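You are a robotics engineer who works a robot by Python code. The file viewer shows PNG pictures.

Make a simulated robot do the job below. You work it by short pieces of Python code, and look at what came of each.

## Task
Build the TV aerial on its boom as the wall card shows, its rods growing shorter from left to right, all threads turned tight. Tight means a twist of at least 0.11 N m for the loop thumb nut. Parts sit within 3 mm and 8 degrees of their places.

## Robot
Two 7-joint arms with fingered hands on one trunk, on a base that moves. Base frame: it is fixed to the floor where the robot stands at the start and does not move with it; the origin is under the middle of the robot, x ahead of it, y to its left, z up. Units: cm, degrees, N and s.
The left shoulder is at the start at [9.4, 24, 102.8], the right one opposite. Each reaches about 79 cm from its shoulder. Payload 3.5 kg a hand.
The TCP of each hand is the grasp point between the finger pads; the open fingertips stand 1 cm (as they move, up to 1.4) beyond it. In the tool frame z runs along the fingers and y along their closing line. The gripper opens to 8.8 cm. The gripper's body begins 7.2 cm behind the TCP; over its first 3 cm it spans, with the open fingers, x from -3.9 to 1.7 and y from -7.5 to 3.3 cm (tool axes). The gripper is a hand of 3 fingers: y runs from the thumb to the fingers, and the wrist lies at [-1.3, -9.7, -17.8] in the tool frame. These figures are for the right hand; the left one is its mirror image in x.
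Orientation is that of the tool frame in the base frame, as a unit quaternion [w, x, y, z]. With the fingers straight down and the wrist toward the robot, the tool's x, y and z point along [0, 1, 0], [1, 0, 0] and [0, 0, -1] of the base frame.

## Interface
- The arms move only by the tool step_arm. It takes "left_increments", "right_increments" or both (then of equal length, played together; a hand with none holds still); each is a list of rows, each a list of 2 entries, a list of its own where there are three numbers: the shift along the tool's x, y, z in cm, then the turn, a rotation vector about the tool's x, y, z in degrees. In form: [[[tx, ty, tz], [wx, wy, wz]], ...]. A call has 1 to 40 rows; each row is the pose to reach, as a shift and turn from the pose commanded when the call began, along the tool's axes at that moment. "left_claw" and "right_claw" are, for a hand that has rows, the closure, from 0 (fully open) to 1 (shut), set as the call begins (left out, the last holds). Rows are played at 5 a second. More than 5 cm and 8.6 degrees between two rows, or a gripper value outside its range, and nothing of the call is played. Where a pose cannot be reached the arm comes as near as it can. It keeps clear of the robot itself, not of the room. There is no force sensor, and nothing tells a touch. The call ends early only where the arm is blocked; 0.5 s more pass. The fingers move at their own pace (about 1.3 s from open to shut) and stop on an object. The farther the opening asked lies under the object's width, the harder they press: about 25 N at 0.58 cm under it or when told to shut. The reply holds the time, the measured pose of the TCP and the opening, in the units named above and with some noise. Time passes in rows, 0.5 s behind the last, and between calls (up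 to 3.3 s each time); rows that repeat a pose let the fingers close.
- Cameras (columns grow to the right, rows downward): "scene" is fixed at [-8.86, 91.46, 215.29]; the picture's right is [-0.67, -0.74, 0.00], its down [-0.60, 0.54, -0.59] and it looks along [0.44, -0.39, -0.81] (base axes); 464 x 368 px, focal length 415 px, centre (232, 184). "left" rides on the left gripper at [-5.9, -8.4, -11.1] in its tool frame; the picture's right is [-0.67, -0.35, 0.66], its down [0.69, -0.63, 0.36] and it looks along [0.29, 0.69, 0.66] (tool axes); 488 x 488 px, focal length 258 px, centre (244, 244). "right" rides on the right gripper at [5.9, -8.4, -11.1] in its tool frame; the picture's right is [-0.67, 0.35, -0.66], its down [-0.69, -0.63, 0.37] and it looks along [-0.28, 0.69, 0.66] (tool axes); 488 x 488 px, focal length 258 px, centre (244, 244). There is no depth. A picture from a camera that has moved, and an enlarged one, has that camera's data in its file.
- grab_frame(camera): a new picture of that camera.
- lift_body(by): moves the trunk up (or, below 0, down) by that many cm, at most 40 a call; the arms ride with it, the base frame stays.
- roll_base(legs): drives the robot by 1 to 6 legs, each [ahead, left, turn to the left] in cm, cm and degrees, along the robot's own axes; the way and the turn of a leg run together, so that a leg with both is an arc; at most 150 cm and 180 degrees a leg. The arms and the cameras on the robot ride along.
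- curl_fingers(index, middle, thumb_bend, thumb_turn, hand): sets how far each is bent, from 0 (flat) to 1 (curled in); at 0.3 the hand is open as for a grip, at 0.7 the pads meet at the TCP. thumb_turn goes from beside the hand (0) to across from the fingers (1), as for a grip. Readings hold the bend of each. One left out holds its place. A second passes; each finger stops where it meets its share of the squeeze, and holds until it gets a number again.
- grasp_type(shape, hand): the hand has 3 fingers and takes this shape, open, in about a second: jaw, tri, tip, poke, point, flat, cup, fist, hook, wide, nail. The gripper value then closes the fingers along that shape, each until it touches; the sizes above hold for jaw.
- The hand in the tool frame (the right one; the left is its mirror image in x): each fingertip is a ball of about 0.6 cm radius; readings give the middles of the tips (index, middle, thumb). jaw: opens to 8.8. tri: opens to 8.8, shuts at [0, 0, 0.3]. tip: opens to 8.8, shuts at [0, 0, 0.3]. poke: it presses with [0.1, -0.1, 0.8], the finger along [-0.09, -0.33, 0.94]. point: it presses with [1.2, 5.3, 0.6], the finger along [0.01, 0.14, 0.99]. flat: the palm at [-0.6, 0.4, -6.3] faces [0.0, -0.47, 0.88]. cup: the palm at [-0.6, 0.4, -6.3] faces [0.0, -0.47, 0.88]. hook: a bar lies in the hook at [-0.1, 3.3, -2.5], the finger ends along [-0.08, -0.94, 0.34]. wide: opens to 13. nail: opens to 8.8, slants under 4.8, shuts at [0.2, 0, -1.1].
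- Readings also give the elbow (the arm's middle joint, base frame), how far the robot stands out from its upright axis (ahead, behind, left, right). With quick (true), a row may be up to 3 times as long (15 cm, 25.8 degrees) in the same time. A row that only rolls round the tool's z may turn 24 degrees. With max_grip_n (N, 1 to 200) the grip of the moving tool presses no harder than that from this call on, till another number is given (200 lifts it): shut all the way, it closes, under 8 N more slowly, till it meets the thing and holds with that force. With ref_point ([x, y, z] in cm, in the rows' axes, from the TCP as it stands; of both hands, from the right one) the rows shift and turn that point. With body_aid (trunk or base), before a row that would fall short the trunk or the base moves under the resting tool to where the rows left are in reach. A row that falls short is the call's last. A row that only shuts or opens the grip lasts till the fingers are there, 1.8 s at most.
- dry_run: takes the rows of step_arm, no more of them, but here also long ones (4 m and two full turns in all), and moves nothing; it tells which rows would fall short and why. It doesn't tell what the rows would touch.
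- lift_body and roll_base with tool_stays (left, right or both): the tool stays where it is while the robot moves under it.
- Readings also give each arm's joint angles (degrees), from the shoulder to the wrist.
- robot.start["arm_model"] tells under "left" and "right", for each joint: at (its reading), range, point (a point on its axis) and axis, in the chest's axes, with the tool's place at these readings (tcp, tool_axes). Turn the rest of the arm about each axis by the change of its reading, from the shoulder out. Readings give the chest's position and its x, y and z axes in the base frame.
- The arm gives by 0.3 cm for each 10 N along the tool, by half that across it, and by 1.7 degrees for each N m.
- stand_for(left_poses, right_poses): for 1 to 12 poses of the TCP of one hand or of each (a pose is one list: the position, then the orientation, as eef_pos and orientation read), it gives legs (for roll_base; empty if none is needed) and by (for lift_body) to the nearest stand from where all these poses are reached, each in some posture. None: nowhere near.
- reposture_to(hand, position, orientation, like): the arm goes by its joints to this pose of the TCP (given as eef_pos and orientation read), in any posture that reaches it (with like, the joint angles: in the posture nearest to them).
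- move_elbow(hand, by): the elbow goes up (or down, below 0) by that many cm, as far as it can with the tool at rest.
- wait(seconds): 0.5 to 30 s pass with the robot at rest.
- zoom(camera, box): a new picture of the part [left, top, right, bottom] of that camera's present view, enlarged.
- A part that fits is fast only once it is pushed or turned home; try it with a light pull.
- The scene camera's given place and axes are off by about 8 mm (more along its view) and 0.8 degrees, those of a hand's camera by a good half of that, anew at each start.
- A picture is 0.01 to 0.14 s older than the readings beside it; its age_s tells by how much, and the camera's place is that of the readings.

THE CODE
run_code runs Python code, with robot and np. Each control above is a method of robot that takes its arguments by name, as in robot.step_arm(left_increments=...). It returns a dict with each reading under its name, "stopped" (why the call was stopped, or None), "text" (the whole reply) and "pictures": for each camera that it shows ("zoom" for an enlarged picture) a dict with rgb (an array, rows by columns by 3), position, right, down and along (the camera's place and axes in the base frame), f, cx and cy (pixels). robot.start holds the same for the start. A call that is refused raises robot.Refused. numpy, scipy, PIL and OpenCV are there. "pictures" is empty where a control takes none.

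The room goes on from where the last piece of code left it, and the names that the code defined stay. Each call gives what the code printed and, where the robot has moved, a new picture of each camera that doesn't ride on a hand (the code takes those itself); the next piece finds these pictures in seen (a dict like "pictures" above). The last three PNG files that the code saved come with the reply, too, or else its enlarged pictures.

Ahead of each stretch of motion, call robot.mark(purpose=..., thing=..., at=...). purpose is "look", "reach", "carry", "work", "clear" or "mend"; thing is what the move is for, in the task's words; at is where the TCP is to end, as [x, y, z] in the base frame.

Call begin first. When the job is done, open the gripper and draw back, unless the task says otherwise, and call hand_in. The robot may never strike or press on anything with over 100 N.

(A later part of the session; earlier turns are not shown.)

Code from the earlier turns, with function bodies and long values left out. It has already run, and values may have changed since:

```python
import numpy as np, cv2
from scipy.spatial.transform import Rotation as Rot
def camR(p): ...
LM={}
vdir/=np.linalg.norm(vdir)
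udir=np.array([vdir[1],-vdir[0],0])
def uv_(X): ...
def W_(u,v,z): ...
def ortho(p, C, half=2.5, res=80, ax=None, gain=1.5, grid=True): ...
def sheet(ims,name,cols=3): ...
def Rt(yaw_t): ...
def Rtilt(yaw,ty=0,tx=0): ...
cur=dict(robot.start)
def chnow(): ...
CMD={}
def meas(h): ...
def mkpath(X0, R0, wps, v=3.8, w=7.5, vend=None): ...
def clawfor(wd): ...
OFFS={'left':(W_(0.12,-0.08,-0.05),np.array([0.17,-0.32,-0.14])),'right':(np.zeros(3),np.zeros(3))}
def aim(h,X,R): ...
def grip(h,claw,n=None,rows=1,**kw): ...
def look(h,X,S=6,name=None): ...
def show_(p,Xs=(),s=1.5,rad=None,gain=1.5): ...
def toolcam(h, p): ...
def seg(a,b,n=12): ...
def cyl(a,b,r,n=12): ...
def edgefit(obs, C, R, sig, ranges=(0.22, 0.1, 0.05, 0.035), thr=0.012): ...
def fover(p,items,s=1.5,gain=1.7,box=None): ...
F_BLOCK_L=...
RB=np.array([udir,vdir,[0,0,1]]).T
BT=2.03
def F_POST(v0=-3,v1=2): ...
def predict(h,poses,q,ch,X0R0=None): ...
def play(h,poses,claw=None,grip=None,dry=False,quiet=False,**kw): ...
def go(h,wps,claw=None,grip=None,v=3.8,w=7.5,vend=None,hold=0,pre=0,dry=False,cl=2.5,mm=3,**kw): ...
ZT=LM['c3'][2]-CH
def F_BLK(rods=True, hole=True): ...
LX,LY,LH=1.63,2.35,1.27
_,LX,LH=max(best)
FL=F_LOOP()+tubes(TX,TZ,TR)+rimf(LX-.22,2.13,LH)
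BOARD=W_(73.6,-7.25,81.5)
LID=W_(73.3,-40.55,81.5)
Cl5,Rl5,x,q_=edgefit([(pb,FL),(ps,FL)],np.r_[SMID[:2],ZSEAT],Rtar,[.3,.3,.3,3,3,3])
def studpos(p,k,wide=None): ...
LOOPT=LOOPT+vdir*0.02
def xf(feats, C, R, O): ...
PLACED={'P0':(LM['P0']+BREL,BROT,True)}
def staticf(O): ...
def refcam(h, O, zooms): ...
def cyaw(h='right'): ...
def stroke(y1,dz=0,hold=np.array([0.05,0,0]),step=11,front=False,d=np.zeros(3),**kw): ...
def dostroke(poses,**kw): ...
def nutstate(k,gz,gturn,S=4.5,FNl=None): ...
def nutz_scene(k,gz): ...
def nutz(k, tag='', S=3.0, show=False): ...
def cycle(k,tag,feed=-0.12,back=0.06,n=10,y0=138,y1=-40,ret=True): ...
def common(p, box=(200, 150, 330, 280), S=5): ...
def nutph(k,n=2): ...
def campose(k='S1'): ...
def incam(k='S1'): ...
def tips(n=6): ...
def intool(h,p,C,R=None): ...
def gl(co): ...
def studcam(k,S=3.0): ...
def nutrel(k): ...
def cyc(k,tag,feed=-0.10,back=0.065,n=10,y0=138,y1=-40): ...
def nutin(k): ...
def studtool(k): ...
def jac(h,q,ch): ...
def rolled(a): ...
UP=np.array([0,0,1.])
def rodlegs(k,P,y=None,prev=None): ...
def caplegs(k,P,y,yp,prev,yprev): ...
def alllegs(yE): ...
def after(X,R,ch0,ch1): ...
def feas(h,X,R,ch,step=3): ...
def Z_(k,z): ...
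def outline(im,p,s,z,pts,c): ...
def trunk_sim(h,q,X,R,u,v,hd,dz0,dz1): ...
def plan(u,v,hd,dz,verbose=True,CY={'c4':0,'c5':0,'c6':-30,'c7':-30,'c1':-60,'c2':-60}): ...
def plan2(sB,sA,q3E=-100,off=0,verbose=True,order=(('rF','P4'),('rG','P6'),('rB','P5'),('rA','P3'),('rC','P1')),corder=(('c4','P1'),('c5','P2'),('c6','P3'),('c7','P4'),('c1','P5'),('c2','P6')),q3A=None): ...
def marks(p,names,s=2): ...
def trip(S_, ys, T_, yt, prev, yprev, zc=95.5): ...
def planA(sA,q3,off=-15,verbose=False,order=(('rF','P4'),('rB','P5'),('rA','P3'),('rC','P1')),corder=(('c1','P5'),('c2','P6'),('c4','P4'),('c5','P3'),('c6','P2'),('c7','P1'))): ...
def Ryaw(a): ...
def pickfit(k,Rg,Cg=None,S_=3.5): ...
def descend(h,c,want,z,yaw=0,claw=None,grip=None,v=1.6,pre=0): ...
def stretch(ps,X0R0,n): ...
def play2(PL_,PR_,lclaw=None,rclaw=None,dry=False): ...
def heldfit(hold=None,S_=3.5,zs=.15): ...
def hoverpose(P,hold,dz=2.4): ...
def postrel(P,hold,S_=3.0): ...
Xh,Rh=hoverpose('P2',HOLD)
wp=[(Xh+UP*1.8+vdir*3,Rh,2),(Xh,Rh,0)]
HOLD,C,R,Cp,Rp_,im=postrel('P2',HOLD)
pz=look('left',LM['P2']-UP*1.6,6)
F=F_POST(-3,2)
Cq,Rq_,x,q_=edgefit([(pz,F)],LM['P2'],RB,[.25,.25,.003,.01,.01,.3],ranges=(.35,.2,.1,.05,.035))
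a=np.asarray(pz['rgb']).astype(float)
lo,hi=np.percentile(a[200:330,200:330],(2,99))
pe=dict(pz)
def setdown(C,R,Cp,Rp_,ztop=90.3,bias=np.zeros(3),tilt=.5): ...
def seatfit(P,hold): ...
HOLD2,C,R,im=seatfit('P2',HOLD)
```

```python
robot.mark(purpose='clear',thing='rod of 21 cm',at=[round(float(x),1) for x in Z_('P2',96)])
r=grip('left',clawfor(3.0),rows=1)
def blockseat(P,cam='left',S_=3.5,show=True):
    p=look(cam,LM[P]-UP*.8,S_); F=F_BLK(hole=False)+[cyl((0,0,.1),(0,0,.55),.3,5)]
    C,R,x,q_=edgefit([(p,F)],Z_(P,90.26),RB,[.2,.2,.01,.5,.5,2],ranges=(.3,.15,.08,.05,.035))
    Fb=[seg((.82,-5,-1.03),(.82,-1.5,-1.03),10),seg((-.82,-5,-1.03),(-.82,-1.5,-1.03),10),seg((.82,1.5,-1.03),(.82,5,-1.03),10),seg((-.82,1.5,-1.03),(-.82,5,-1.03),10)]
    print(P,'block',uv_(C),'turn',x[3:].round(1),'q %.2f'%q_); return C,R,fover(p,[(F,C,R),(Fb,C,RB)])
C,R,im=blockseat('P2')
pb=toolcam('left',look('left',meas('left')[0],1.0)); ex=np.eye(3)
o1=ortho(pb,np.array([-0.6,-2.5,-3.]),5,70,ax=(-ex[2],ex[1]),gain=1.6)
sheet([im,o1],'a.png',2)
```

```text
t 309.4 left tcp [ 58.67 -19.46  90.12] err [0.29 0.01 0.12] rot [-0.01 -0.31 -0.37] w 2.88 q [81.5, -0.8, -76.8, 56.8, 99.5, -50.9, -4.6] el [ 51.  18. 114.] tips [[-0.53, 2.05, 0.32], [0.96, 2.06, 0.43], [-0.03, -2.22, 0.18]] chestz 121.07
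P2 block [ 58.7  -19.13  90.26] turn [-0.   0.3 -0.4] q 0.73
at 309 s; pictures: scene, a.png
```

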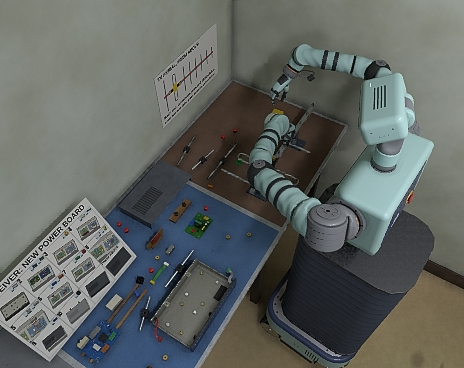

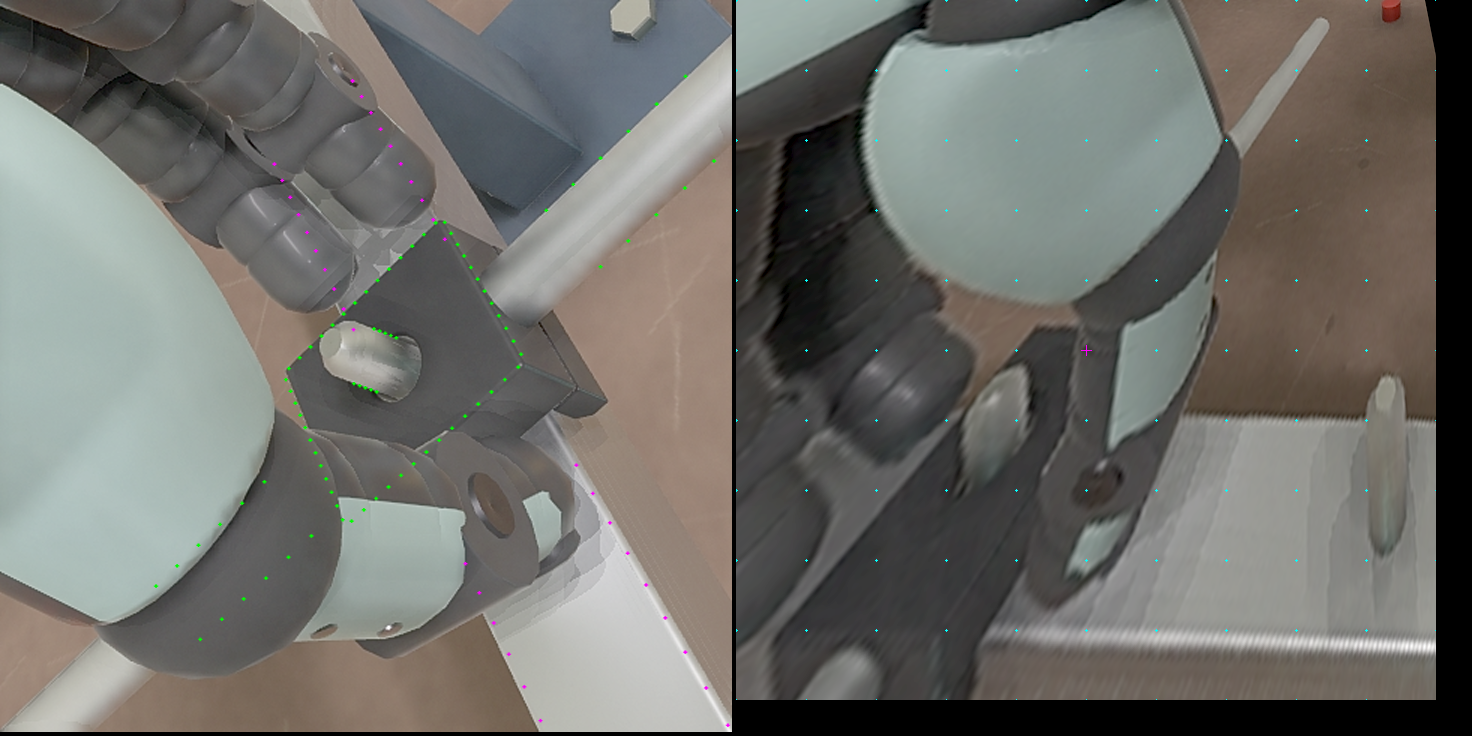

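```python
PLACED['P2']=(Z_('P2',90.26),RB,False)
pb1=look('right',BOARD,5); pb2=look('scene',BOARD,6); pb3=look('right',LOOPT,4); pl1=look('scene',LID,6)
print(uv_(pb1['position']))
sheet([show_(pb1,s=1.3,gain=1.6),ortho(pb1,BOARD,5,63,gain=1.6),show_(pb3,s=1.3,gain=2),show_(pb2,s=1.3,gain=1.6),ortho(pb2,BOARD,5,63,gain=1.6),ortho(pl1,LID,5,63,gain=1.6)],'a.png',3)
```

```text
[ 59.71 -33.12 111.22]
at 309 s; pictures: a.png
```

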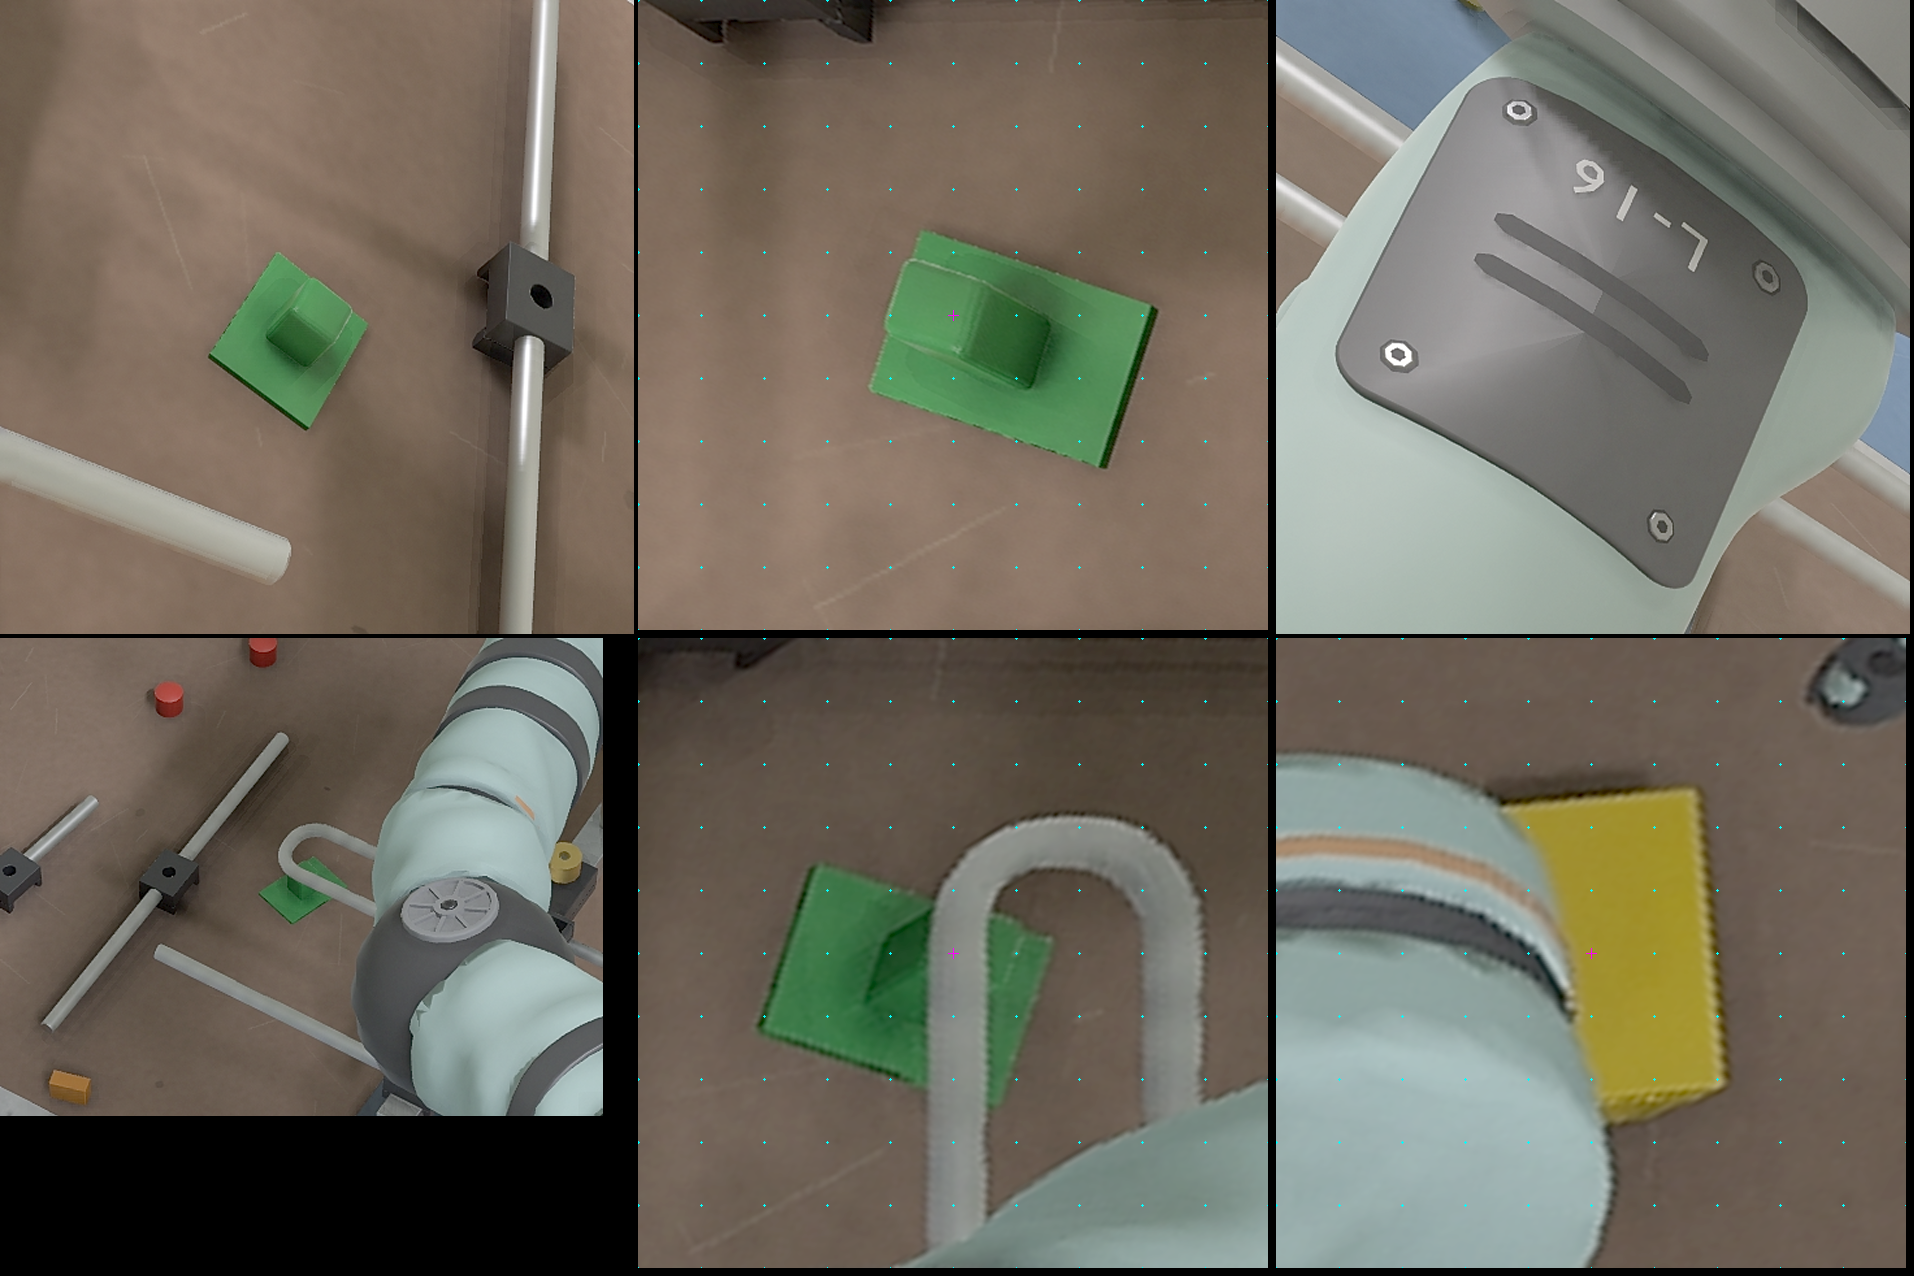

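```python
def rect(a,b,z,n=10): return [seg((-a,-b,z),(-a,b,z),n),seg((a,-b,z),(a,b,z),n),seg((-a,b,z),(a,b,z),n),seg((-a,-b,z),(a,-b,z),n)]
def gimg(p):
    a=np.asarray(p['rgb']).astype(np.float32); m=np.clip((2*a[...,1]/(a[...,0]+a[...,2]+8)-1.15)/0.25,0,1)
    q=dict(p); q['rgb']=np.stack([20+m*200,20+m*a[...,1]*1.2,20+m*a[...,0]],-1); return q
FBD=rect(1.925,1.35,0,12)
Cb,Rb_,x,q_=edgefit([(gimg(pb1),FBD),(gimg(pb2),FBD)],W_(73.55,-7.33,ZT+.16),Ryaw(73),[.3,.3,.01,.1,.1,3],ranges=(.3,.15,.08,.05)); yb=np.degrees(np.arctan2(Rb_[:,0]@vdir,Rb_[:,0]@udir)); print(uv_(Cb),yb,q_)
Rb=Rtilt(yb,7); GB=np.r_[Cb[:2],81.85]
X0,R0=CMD['left']; XR,RR=CMD['right']
PLp=mkpath(X0,R0,[(X0+UP*5.5,R0,2.5),(W_(66,18,97),Rt(-38),6),(W_(67,45,93),Rt(-2),4),(W_(66.9,46.1,86),Rt(-.5),0)])
Hb=aim('right',GB-Rb[:,2]*3.2,Rb)
PRp=[(XR,RR)]*5+mkpath(XR,RR,[(W_(75.3,-8.8,96),Rb,5),(Hb[0],Hb[1],0)],v=3.2)
print(len(PLp),len(PRp)); print(play2(PLp,PRp,dry=True)[:2])
o=predict('right',PRp+[(GB,Rb)],cur['right_joint angles'],chnow()); print(o[-1].round(0),uv_(o[-1,8:11]))
for a,b in list(zip(PLp,PRp))[::2]: print(uv_(a[0]).round(0),uv_(b[0]).round(0))
```

```text
[73.57 -7.42 80.43] 71.75533732229022 0.3333333333333333
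22 16
(22, ['pred q [50, 88, -81, 105, 45, -33, 82] m23 cl14.7 dq11 el[ 38.  58. 122.]', 'pred q [65, 27, -59, 43, 125, -73, -41] m31 cl4.5 dq6 el[ 47. -25. 110.]'])
[ 64.  23. -58.  37. 125. -72. -47.  35.  52.  -8. 108.   7.   0.   6.] [ 47.12 -23.38 108.38]
[ 58. -19.  92.] [ 69. -28. 100.]
[ 59. -15.  96.] [ 69. -28. 100.]
[61. -7. 96.] [ 69. -28. 100.]
[62. -0. 96.] [ 70. -24.  99.]
[64.  7. 97.] [ 72. -18.  98.]
[65. 14. 97.] [ 74. -12.  96.]
[66. 22. 96.] [75. -8. 91.]
[66. 29. 95.] [74. -8. 86.]
at 309 s; pictures: scene
```

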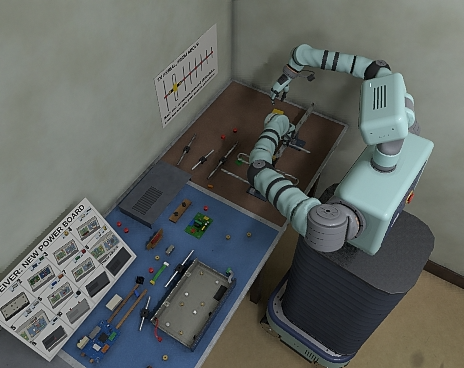

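```python
robot.mark(purpose='reach',thing='green board (right hand) and rod of 16 cm (left hand)',at=[round(float(x),1) for x in GB])
r=play2(PLp,PRp,lclaw=clawfor(3.3),rclaw=clawfor(2.4))
p=look('right',np.r_[Cb[:2],81.2],3.5); pw=look('right',np.r_[Cb[:2],86],1.0)
KH=1.62; FK=rect(.6,.6,KH,6)
Cb,Rb_,x,q_=edgefit([(gimg(p),FBD)],Cb,Rb_,[.3,.3,.01,.1,.1,3],ranges=(.3,.15,.08,.05,.035)); yb=np.degrees(np.arctan2(Rb_[:,0]@vdir,Rb_[:,0]@udir)); print(uv_(Cb),yb,q_)
print('knob top in tool',intool('right',p,Cb+UP*KH))
C,R,c,yaw,il=pickfit('rF',Rt(-.5))
sheet([fover(p,[(FBD,Cb,Rb_),(FK,Cb,Rb_)]),fover(pw,[(FL,LOOPT,Rl5)]),il,fover(look('left',LM['rF'],1.5),[])],'a.png',2)
```

```text
t 314.7 left tcp [66.79 46.19 86.1 ] err [-0.11  0.09  0.1 ] rot [ 0.46 -0.34  0.09] w 3.13 q [51.8, 89.4, -83.4, 106.5, 44.5, -33.5, 82.5] el [ 38.  59. 123.] tips [[-0.47, 2.19, 0.42], [0.88, 2.16, 0.41], [0.0, -2.3, 0.32]] chestz 121.05
t 314.7 right tcp [74.12 -7.46 85.11] err [ 0.18 -0.04  0.08] rot [ 0.05 -0.01  0.19] w 2.23 q [64.6, 28.6, -58.3, 45.9, 124.6, -73.3, -40.6] el [ 47. -26. 110.] tips [[-0.02, 1.77, 0.39], [-0.73, -0.28, -4.0], [-0.07, -1.94, 0.26]] chestz 121.05
[73.55 -7.46 80.43] 71.8039240170086 0.5208333333333334
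knob top in tool [0.16 0.01 3.07]
rF [66.47 46.11 81.82] q 0.76 in tool [-0.11 -0.34  4.09] turn about tool z 0.0
at 315 s; pictures: scene, a.png
```

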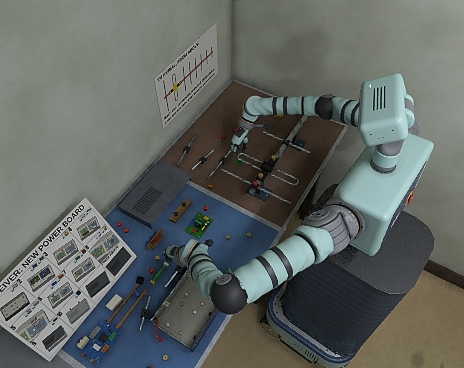

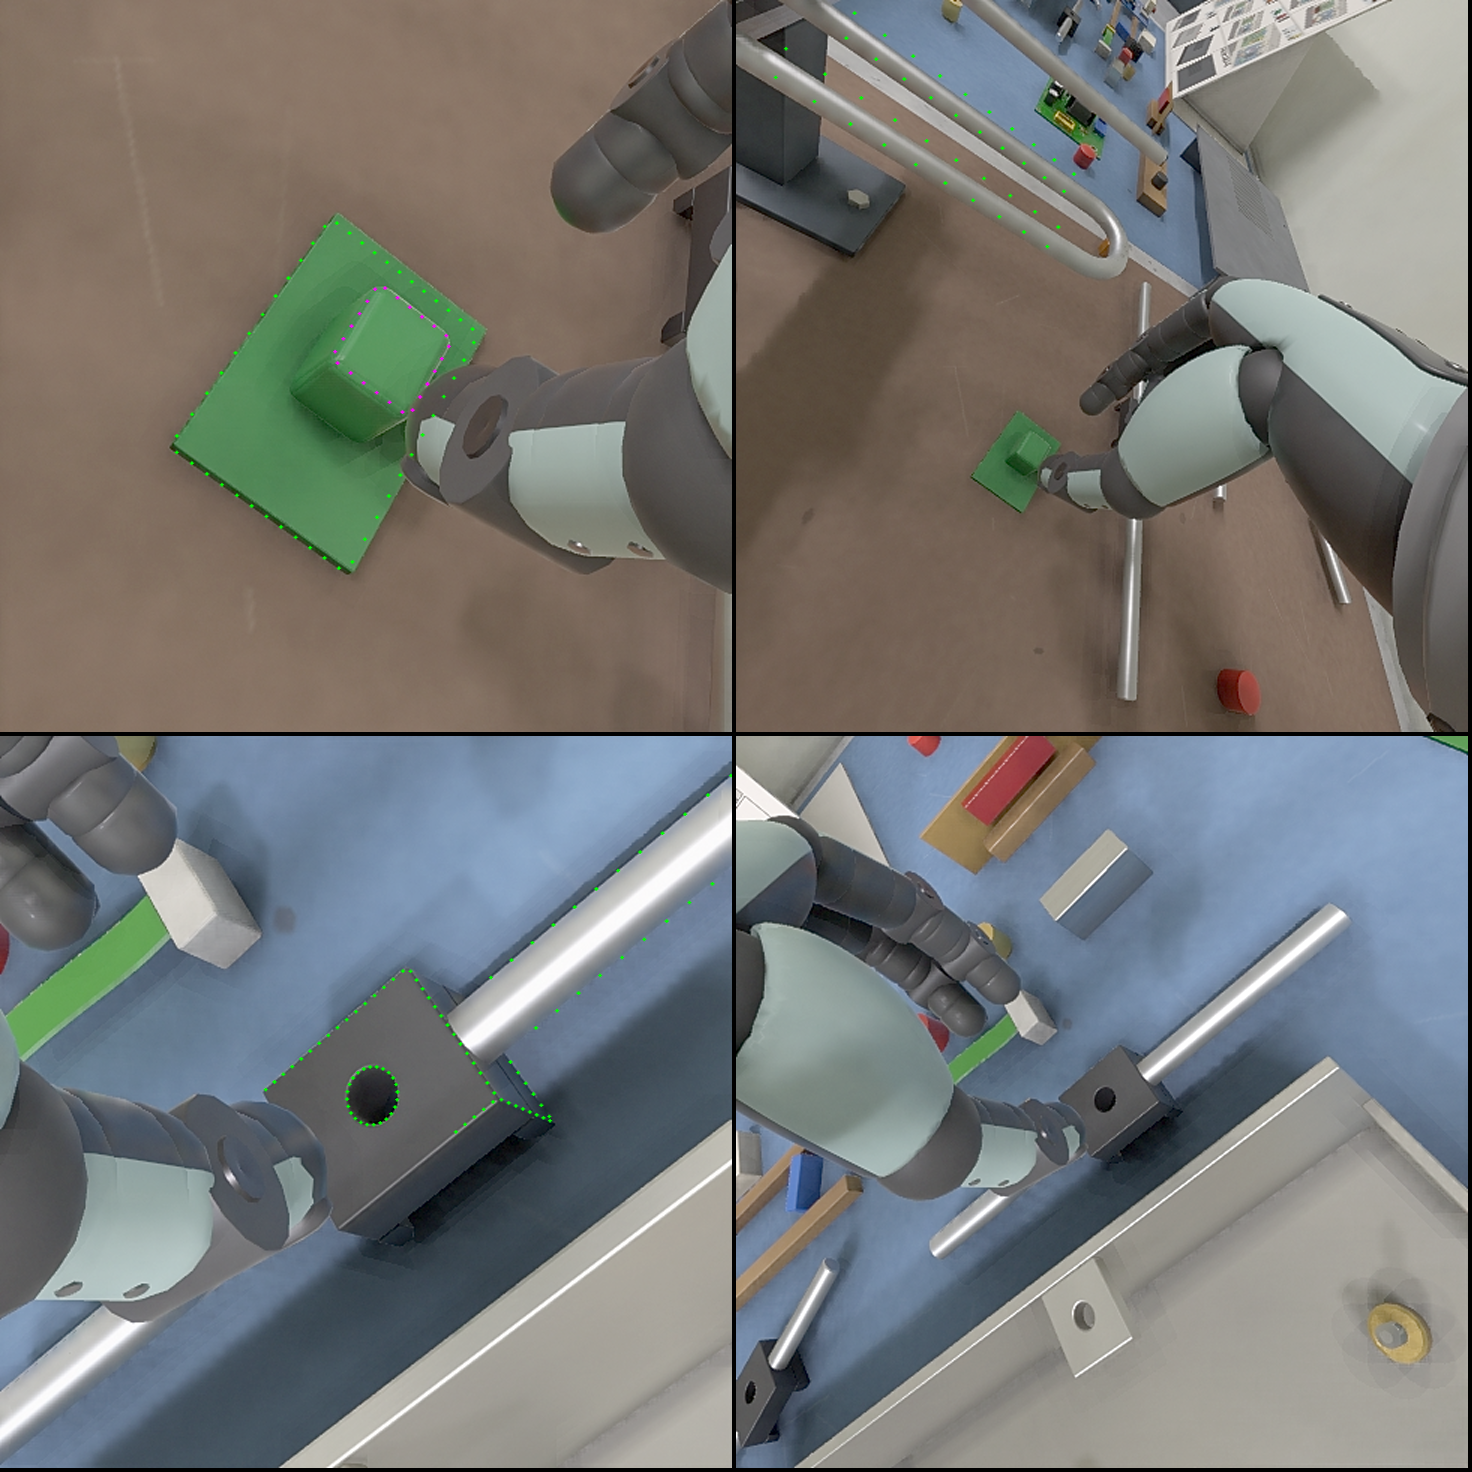

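```python
best=max([(edgefit([(gimg(p),rect(a,b,0,12))],Cb,Rb_,[.3,.3,.01,.1,.1,3],ranges=(.15,.08,.05,.03,.02)),a,b) for a in(1.92,1.97,2.02) for b in(1.33,1.37,1.41)],key=lambda o:o[0][3])
(Cb,Rb_,x,q_),BA_,BB_=best; FBD=rect(BA_,BB_,0,12); print(BA_,BB_,q_,uv_(Cb))
c=intool('right',p,Cb+UP*KH); X0,R0=CMD['right']; d=R0@(c-[0.1,0,-0.02]); print(c,uv_(d),X0[2]+d[2])
r=go('right',[(X0+d,R0,0)],v=1.5,grip=10)
p=look('right',np.r_[Cb[:2],81.2],3.5)
Cb,Rb_,x,q_=edgefit([(gimg(p),FBD)],Cb,Rb_,[.3,.3,.01,.1,.1,3],ranges=(.3,.15,.08,.05,.035)); print(uv_(Cb),q_,'knob top in tool',intool('right',p,Cb+UP*KH))
sheet([fover(p,[(FBD,Cb,Rb_),(FK,Cb,Rb_)]),fover(look('right',np.r_[Cb[:2],86],1.0),[])],'a.png',2)
```

```text
2.02 1.41 0.6666666666666666 [73.63 -7.39 80.43]
[0.11 0.1  3.06] [-0.33  0.21 -3.06] 81.96623267277357
t 315.9 right tcp [73.55 -7.3  81.94] err [-0.05 -0.09 -0.03] rot [ 0.05 -0.01  0.19] w 2.23 q [62.9, 25.0, -57.4, 40.2, 123.6, -71.9, -45.6] el [ 47. -24. 108.] tips [[-0.02, 1.77, 0.39], [-0.73, -0.28, -4.0], [-0.07, -1.94, 0.26]] chestz 121.05
[73.62 -7.42 80.43] 0.875 knob top in tool [ 0.08 -0.02 -0.03]
at 316 s; pictures: scene, a.png
```

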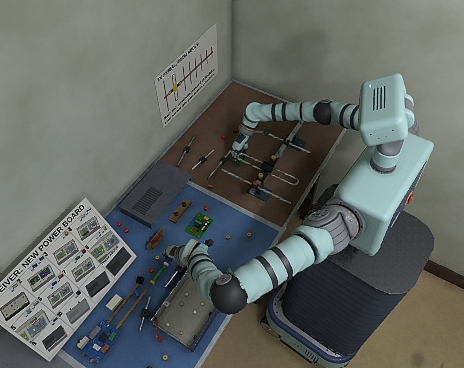

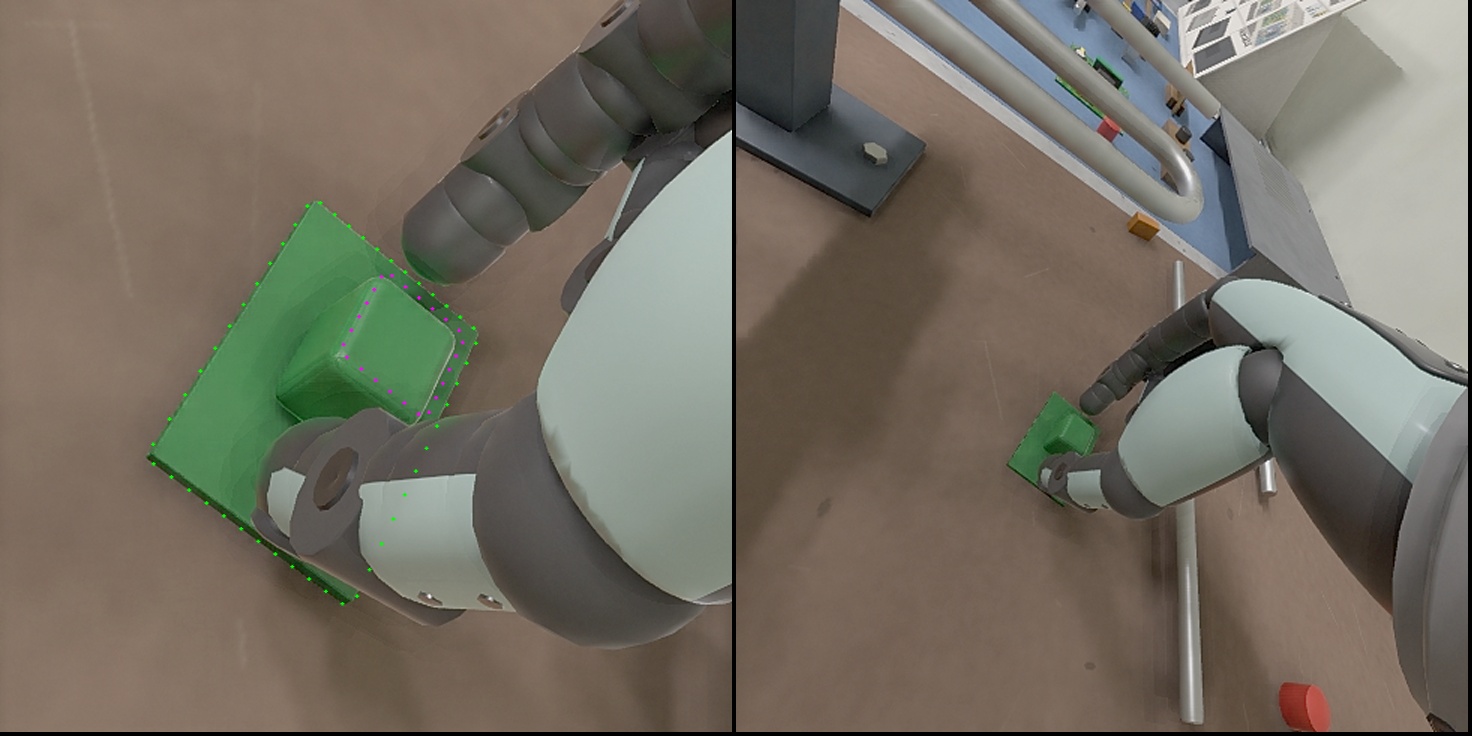

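```python
KH=1.53; FK=rect(.6,.6,KH,6); FBD=rect(1.98,1.39,0,12)
X0,R0=CMD['right']; X0=X0+R0[:,2]*.15
r=play('right',[(X0,R0)]*3,claw=1.0,grip=8)
def heldobj(h,F,hold,sig,im=lambda p:p,S_=3.0,ranges=(.3,.15,.08,.05,.035)):
    Xm,Rm=meas(h); p=look(h,Xm+Rm@hold[0]*.7,S_); t_=toolcam(h,p); G_=camR(p)@camR(t_).T
    C,R,x,q_=edgefit([(im(p),F)],p['position']+G_@(hold[0]-t_['position']),G_@hold[1],sig,ranges=ranges)
    c,Rl=intool(h,p,C,R); print('held',c,'change',x.round(2),'q %.2f'%q_,'up axis',uv_(R[:,2]).round(3)); return (c,Rl),p,C,R
hb=intool('right',p,Cb,Rb_); hb=(hb[0]-[0,0,.15],hb[1])
hb,p,C,R=heldobj('right',FBD+FK,hb,[.2,.2,.05,3,3,4],gimg); i0=fover(p,[(FBD+FK,C,R)])
assert cur['right_gripper_width']>0.5
yb=np.degrees(np.arctan2(R[:,0]@vdir,R[:,0]@udir)); RT=Rot.from_euler('z',-yb,degrees=True).as_matrix()@R0
HT=aim('right',LOOPT+UP*2.6-RT@hb[0],RT)
wp=[(X0+UP*4+udir*.9,R0,2),(W_(75.3,-8.6,95),Rot.from_euler('z',-5,degrees=True).as_matrix()@R0,3),(HT[0]+UP*2.2,RT,2),(HT[0],HT[1],0)]
print(go('right',wp,dry=True,v=3.2))
robot.mark(purpose='carry',thing='green board into the box of the loop',at=[round(float(x),1) for x in LOOPT+UP*1.4])
r=go('right',wp,v=3.2)
hb,p,C,R=heldobj('right',FBD+FK,hb,[.2,.2,.05,5,5,4],gimg)
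print(LX,LY,LH)
sheet([i0,fover(p,[(FBD+FK,C,R),(FL,LOOPT,Rl5)])],'a.png',2)
```

```text
t 316.9 right tcp [73.44 -7.39 81.78] err [-0.15 -0.19 -0.04] rot [ 0.05 -0.01  0.19] w 1.04 q [62.8, 24.9, -57.3, 39.9, 123.5, -71.9, -45.9] el [ 47. -24. 108.] tips [[0.06, 1.01, 0.35], [-0.81, -0.27, -4.11], [-0.04, -1.23, 0.14]] chestz 121.05
held [-0.06 -0.17  1.4 ] change [-0.16  0.06  0.03  0.21 -1.28  1.36] q 0.67 up axis [-0.   -0.02  1.  ]
(15, 'pred q [67, 49, -75, 126, 63, -94, 122] m17 cl8.4 dq19 el[ 44. -34. 115.]', 'every row is in reach')
t 320.4 right tcp [59.01 -3.05 94.15] err [-0.08 -0.2  -0.07] rot [ 0.12 -0.19 -0.17] w 0.85 q [67.9, 49.7, -75.4, 127.4, 62.9, -94.9, 122.7] el [ 44. -34. 115.] tips [[0.11, 0.93, 0.45], [-0.7, -0.25, -5.01], [0.14, -1.11, 0.16]] chestz 121.0
held [ 0.   -0.19  1.41] change [-0.02  0.06  0.    0.06  1.93  0.5 ] q 0.54 up axis [0.01 0.   1.  ]
1.73 2.35 1.17
at 320 s; pictures: scene, a.png
```

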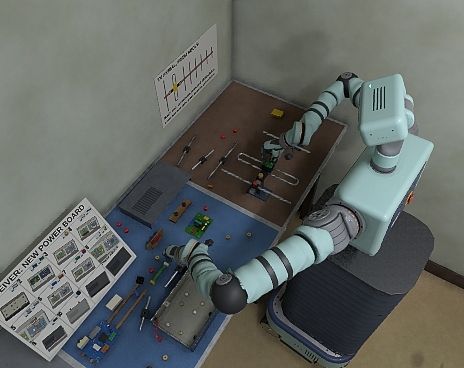

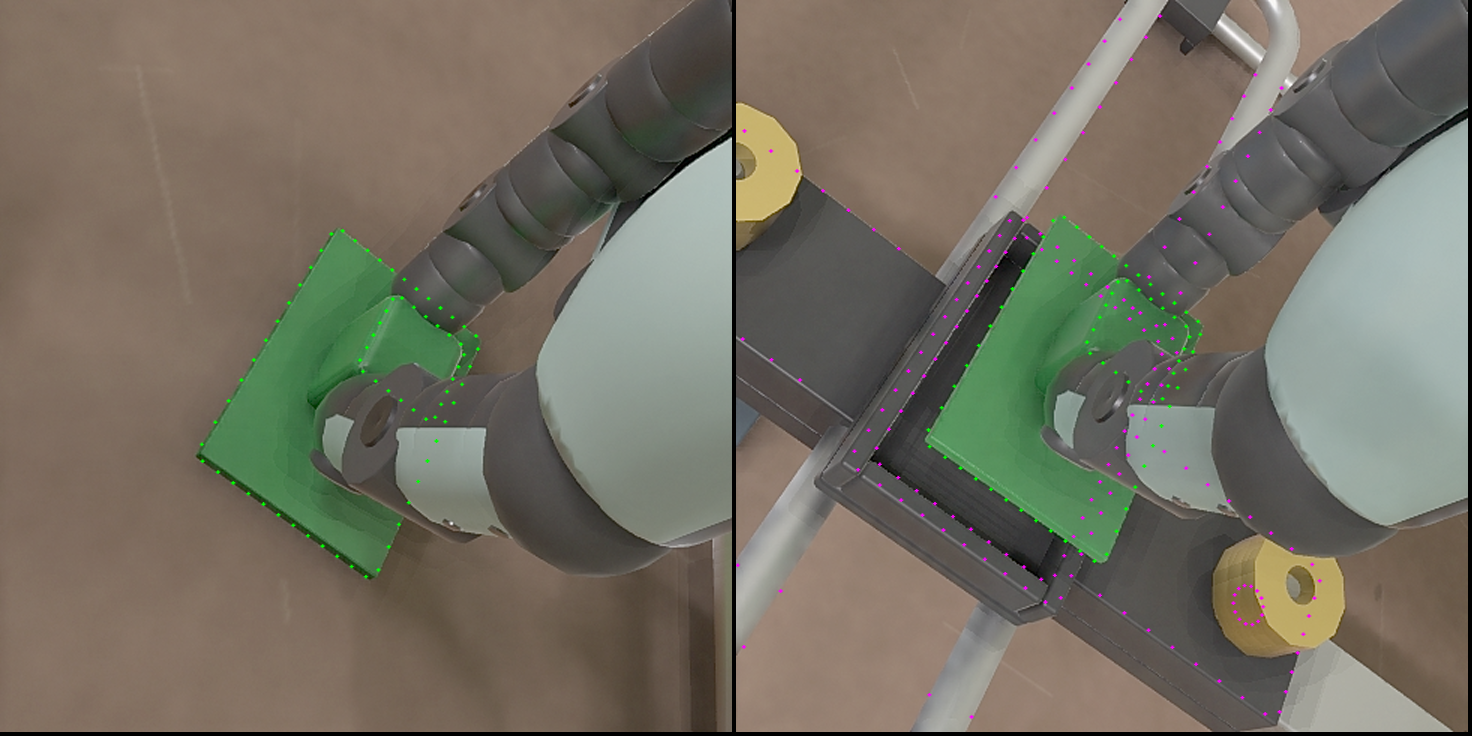

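```python
def loopfit(h,S_=2.6):
    ps_=[look(h,LOOPT+UP*.8,S_),look(h,LOOPT,1.5)]
    C,R,x,q_=edgefit([(p,FL) for p in ps_],LOOPT,Rl5,[.15,.15,.12,.15,.15,.3],ranges=(.2,.1,.05,.035)); return C,R,q_,ps_[0]
def boardrel(hb):
    Cl,Rl_,ql,p=loopfit('right'); t_=toolcam('right',p); G_=camR(p)@camR(t_).T
    C,R,x,q_=edgefit([(gimg(p),FBD+FK)],p['position']+G_@(hb[0]-t_['position']),G_@hb[1],[.2,.2,.02,2,2,4],ranges=(.15,.08,.05,.035))
    ang=np.degrees(np.arctan2(R[:,0]@vdir,R[:,0]@udir))-(np.degrees(np.arctan2(Rl_[:,0]@vdir,Rl_[:,0]@udir))+90)%180+0
    print('loop',uv_(Cl),round(ql,2),'board-loop',uv_(C-Cl),round(q_,2),'board az %.1f'%np.degrees(np.arctan2(R[:,0]@vdir,R[:,0]@udir)),'loop az %.1f'%np.degrees(np.arctan2(Rl_[:,1]@vdir,Rl_[:,1]@udir)),'up',uv_(R[:,2]).round(3))
    return C,R,Cl,Rl_,p
C,R,Cl,Rl_,p=boardrel(hb)
sheet([fover(p,[(FBD+FK,C,R),(FL,Cl,Rl_)],gain=2),ortho(p,Cl+UP*LH,3.2,114,gain=2.2)],'a.png',2)
```

```text
loop [58.87 -2.81 90.34] 0.4 board-loop [-0.27  0.02  2.72] 0.6 board az 0.5 loop az 179.8 up [0.01 0.03 1.  ]
at 320 s; pictures: a.png
```

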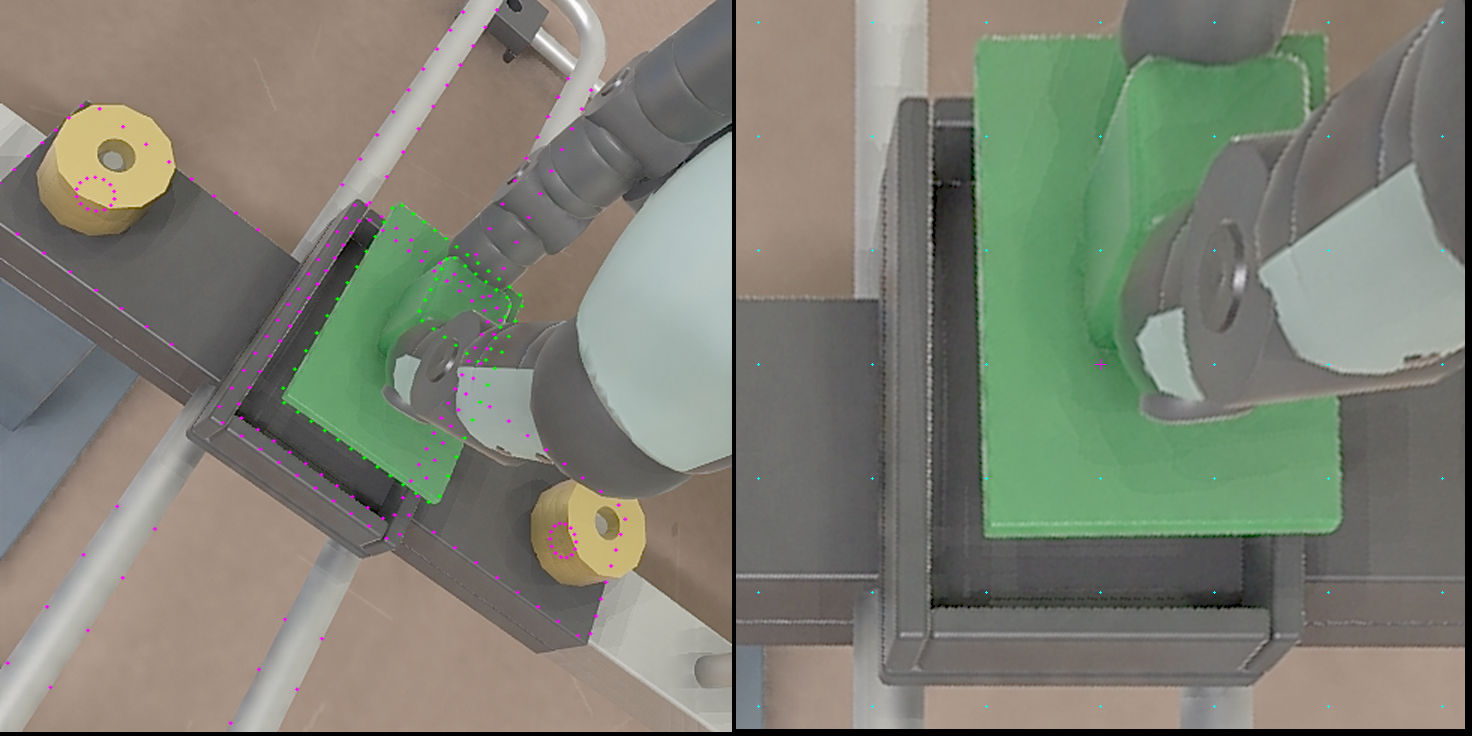

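```python
X0,R0=CMD['right']; G_=Rot.from_euler('z',-0.6,degrees=True).as_matrix()
r=go('right',[(X0+W_(.22,-.02,-1.15),G_@R0,0)],v=1.0)
C,R,Cl,Rl_,p=boardrel(hb)
sheet([ortho(p,Cl+UP*LH,3.2,114,gain=2.2),ortho(p,np.r_[Cl[:2],C[2]],3.2,114,gain=2.2)],'a.png',2)
```

```text
t 321.3 right tcp [59.37 -3.   93.11] err [ 0.06 -0.12  0.04] rot [-0.08 -0.14 -0.37] w 0.88 q [66.4, 49.0, -76.0, 126.0, 60.2, -93.8, 122.4] el [ 44. -34. 114.] tips [[0.11, 0.93, 0.45], [-0.7, -0.25, -5.01], [0.19, -1.17, 0.26]] chestz 121.0
loop [58.92 -2.85 90.17] 0.42 board-loop [0.11 0.03 1.55] 0.53 board az -2.5 loop az 179.6 up [-0.02  0.01  1.  ]
at 321 s; pictures: scene, a.png
```

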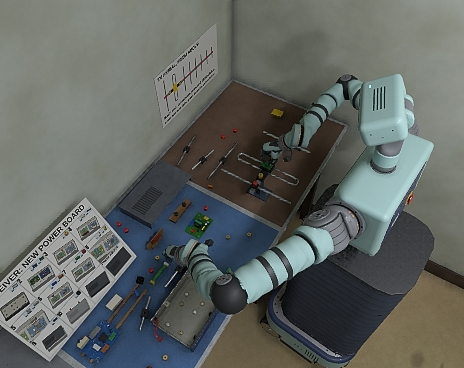

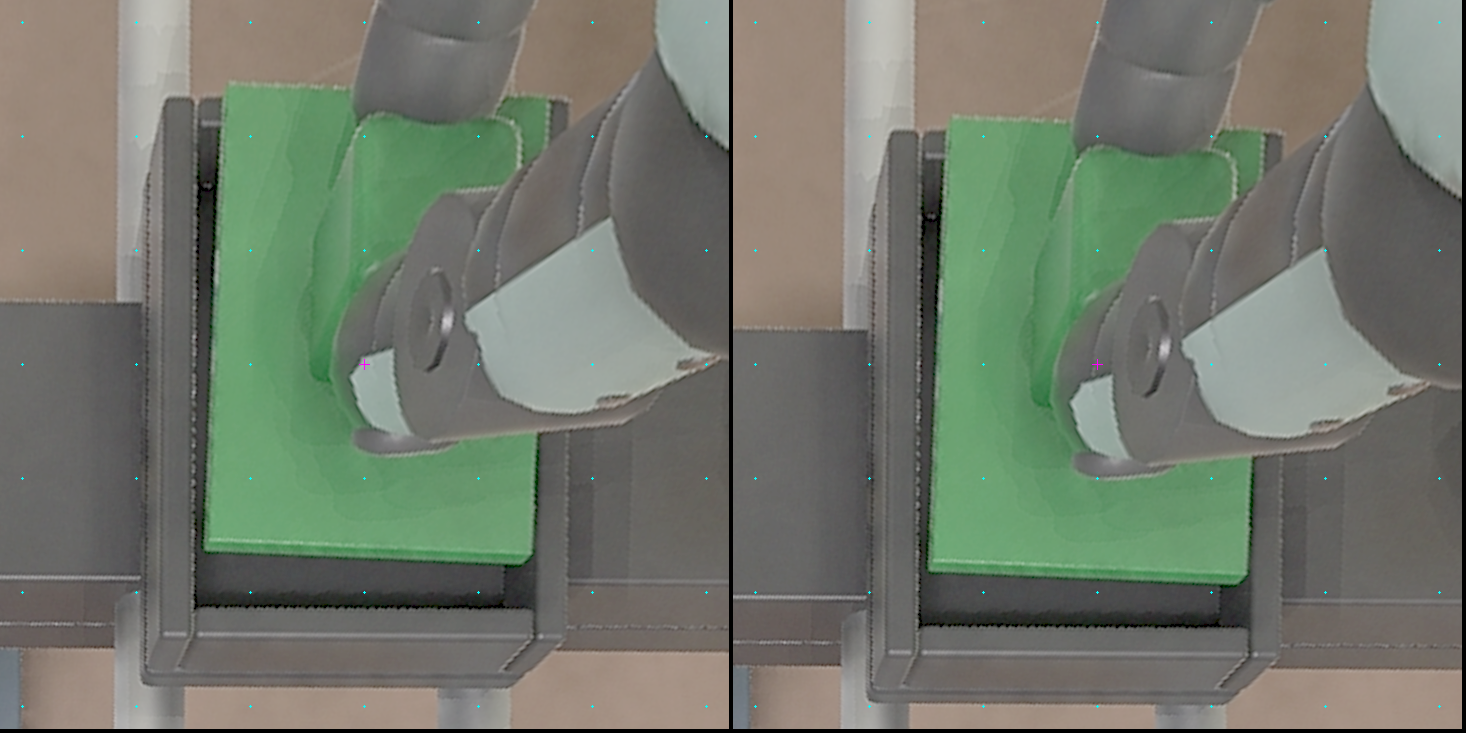

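```python
X0,R0=CMD['right']; G_=Rot.from_euler('z',2.4,degrees=True).as_matrix(); d=W_(-.13,-.03,0)
r=play('right',[(X0+d,G_@R0),(X0+d-UP*.3,G_@R0),(X0+d-UP*.7,G_@R0),(X0+d-UP*1.0,G_@R0)])
Cl,Rl_,ql,p=loopfit('right'); t_=toolcam('right',p); G_=camR(p)@camR(t_).T
FK0=rect(.6,.6,KH,8)
C,R,x,q_=edgefit([(gimg(p),FK0+[seg((-1.95,1.39,0),(1.95,1.39,0),12)])],p['position']+G_@(hb[0]-t_['position']),G_@hb[1],[.15,.15,.05,2,2,4],ranges=(.15,.08,.05,.035)); print(uv_(C-Cl),x.round(2),q_)
sheet([fover(p,[(FBD+FK,C,R)],gain=2),ortho(p,Cl+UP*LH,3.2,114,gain=2.2)],'a.png',2)
```

```text
t 322.3 right tcp [59.23 -2.99 92.55] err [ 0.05 -0.08  0.48] rot [-0.43 -0.01 -0.12] w 1.03 q [65.4, 49.5, -76.1, 125.7, 58.2, -90.8, 119.2] el [ 43. -35. 114.] tips [[0.13, 1.06, 0.28], [-0.7, -0.25, -5.01], [0.2, -1.14, 0.21]] chestz 120.97
[ 0.29 -0.01  1.14] [ 0.33 -0.02  0.03 -0.51  0.9  -9.61] 0.6363636363636364
at 322 s; pictures: scene, a.png
```

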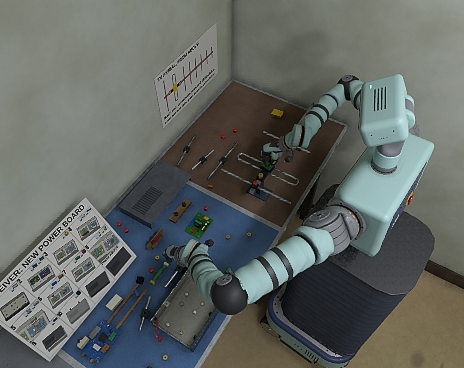

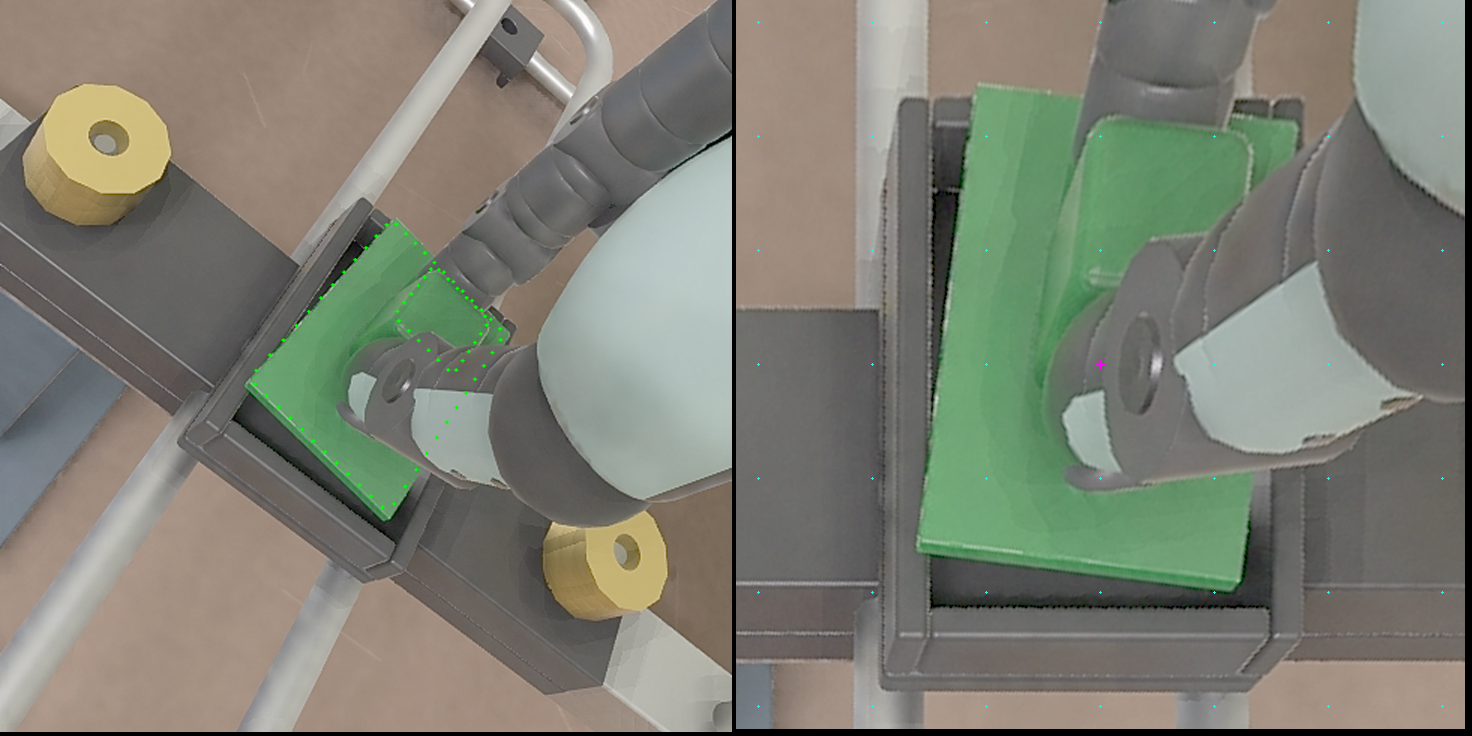

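```python
robot.mark(purpose='mend',thing='green board into the box of the loop',at=[round(float(x),1) for x in LOOPT+UP*2.2])
X0,R0=CMD['right']; G_=Rot.from_euler('z',3.0,degrees=True).as_matrix()
r=play('right',[(X0+UP*.5,R0),(X0+UP*.8+W_(-.1,0,0),G_@R0),(X0+UP*.8+W_(-.15,0,0),G_@R0)])
def boardrel2(hb,zs=.15):
    Cl,Rl_,ql,p=loopfit('right'); t_=toolcam('right',p); G_=camR(p)@camR(t_).T
    F=[seg((-1.93,1.385,0),(1.93,1.385,0),16),seg((1.93,-1.385,0),(1.93,1.385,0),14),seg((-1.93,-1.385,-.16),(-1.93,1.385,-.16),14),seg((-1.93,-1.385,-.16),(-.9,-1.385,-.16),5),seg((1.2,-1.385,0),(1.93,-1.385,0),4)]
    b=max([edgefit([(gimg(p),F)],p['position']+G_@(hb[0]-t_['position']),G_@hb[1]@Rot.from_euler('z',a,degrees=True).as_matrix(),[.25,.25,zs,2,2,4],ranges=(.3,.15,.08,.05,.035)) for a in(0,-4,-8)],key=lambda o:o[3])
    C,R,x,q_=b; print('board-loop',uv_(C-Cl),round(q_,2),'board az %.1f'%np.degrees(np.arctan2(R[:,0]@vdir,R[:,0]@udir)),'up',uv_(R[:,2]).round(3),'in tool',intool('right',p,C))
    return C,R,Cl,p,F
C,R,Cl,p,F=boardrel2(hb); hb2=intool('right',p,C,R)
sheet([fover(p,[(F,C,R)],gain=2),ortho(p,np.r_[Cl[:2],C[2]],3.2,114,gain=2.2)],'a.png',2)
```

```text
t 323.1 right tcp [59.01 -2.99 92.73] err [-0.03 -0.08 -0.14] rot [-0.12 -0.1   0.09] w 0.99 q [65.7, 50.7, -75.8, 126.3, 58.4, -88.2, 115.2] el [ 43. -35. 114.] tips [[-0.07, 0.97, 0.29], [-0.7, -0.25, -5.01], [0.02, -1.26, 0.26]] chestz 120.97
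board-loop [-0.25 -0.21  1.41] 0.74 board az 3.0 up [0.02 0.02 1.  ] in tool [-0.08 -0.12  1.34]
at 323 s; pictures: scene, a.png
```

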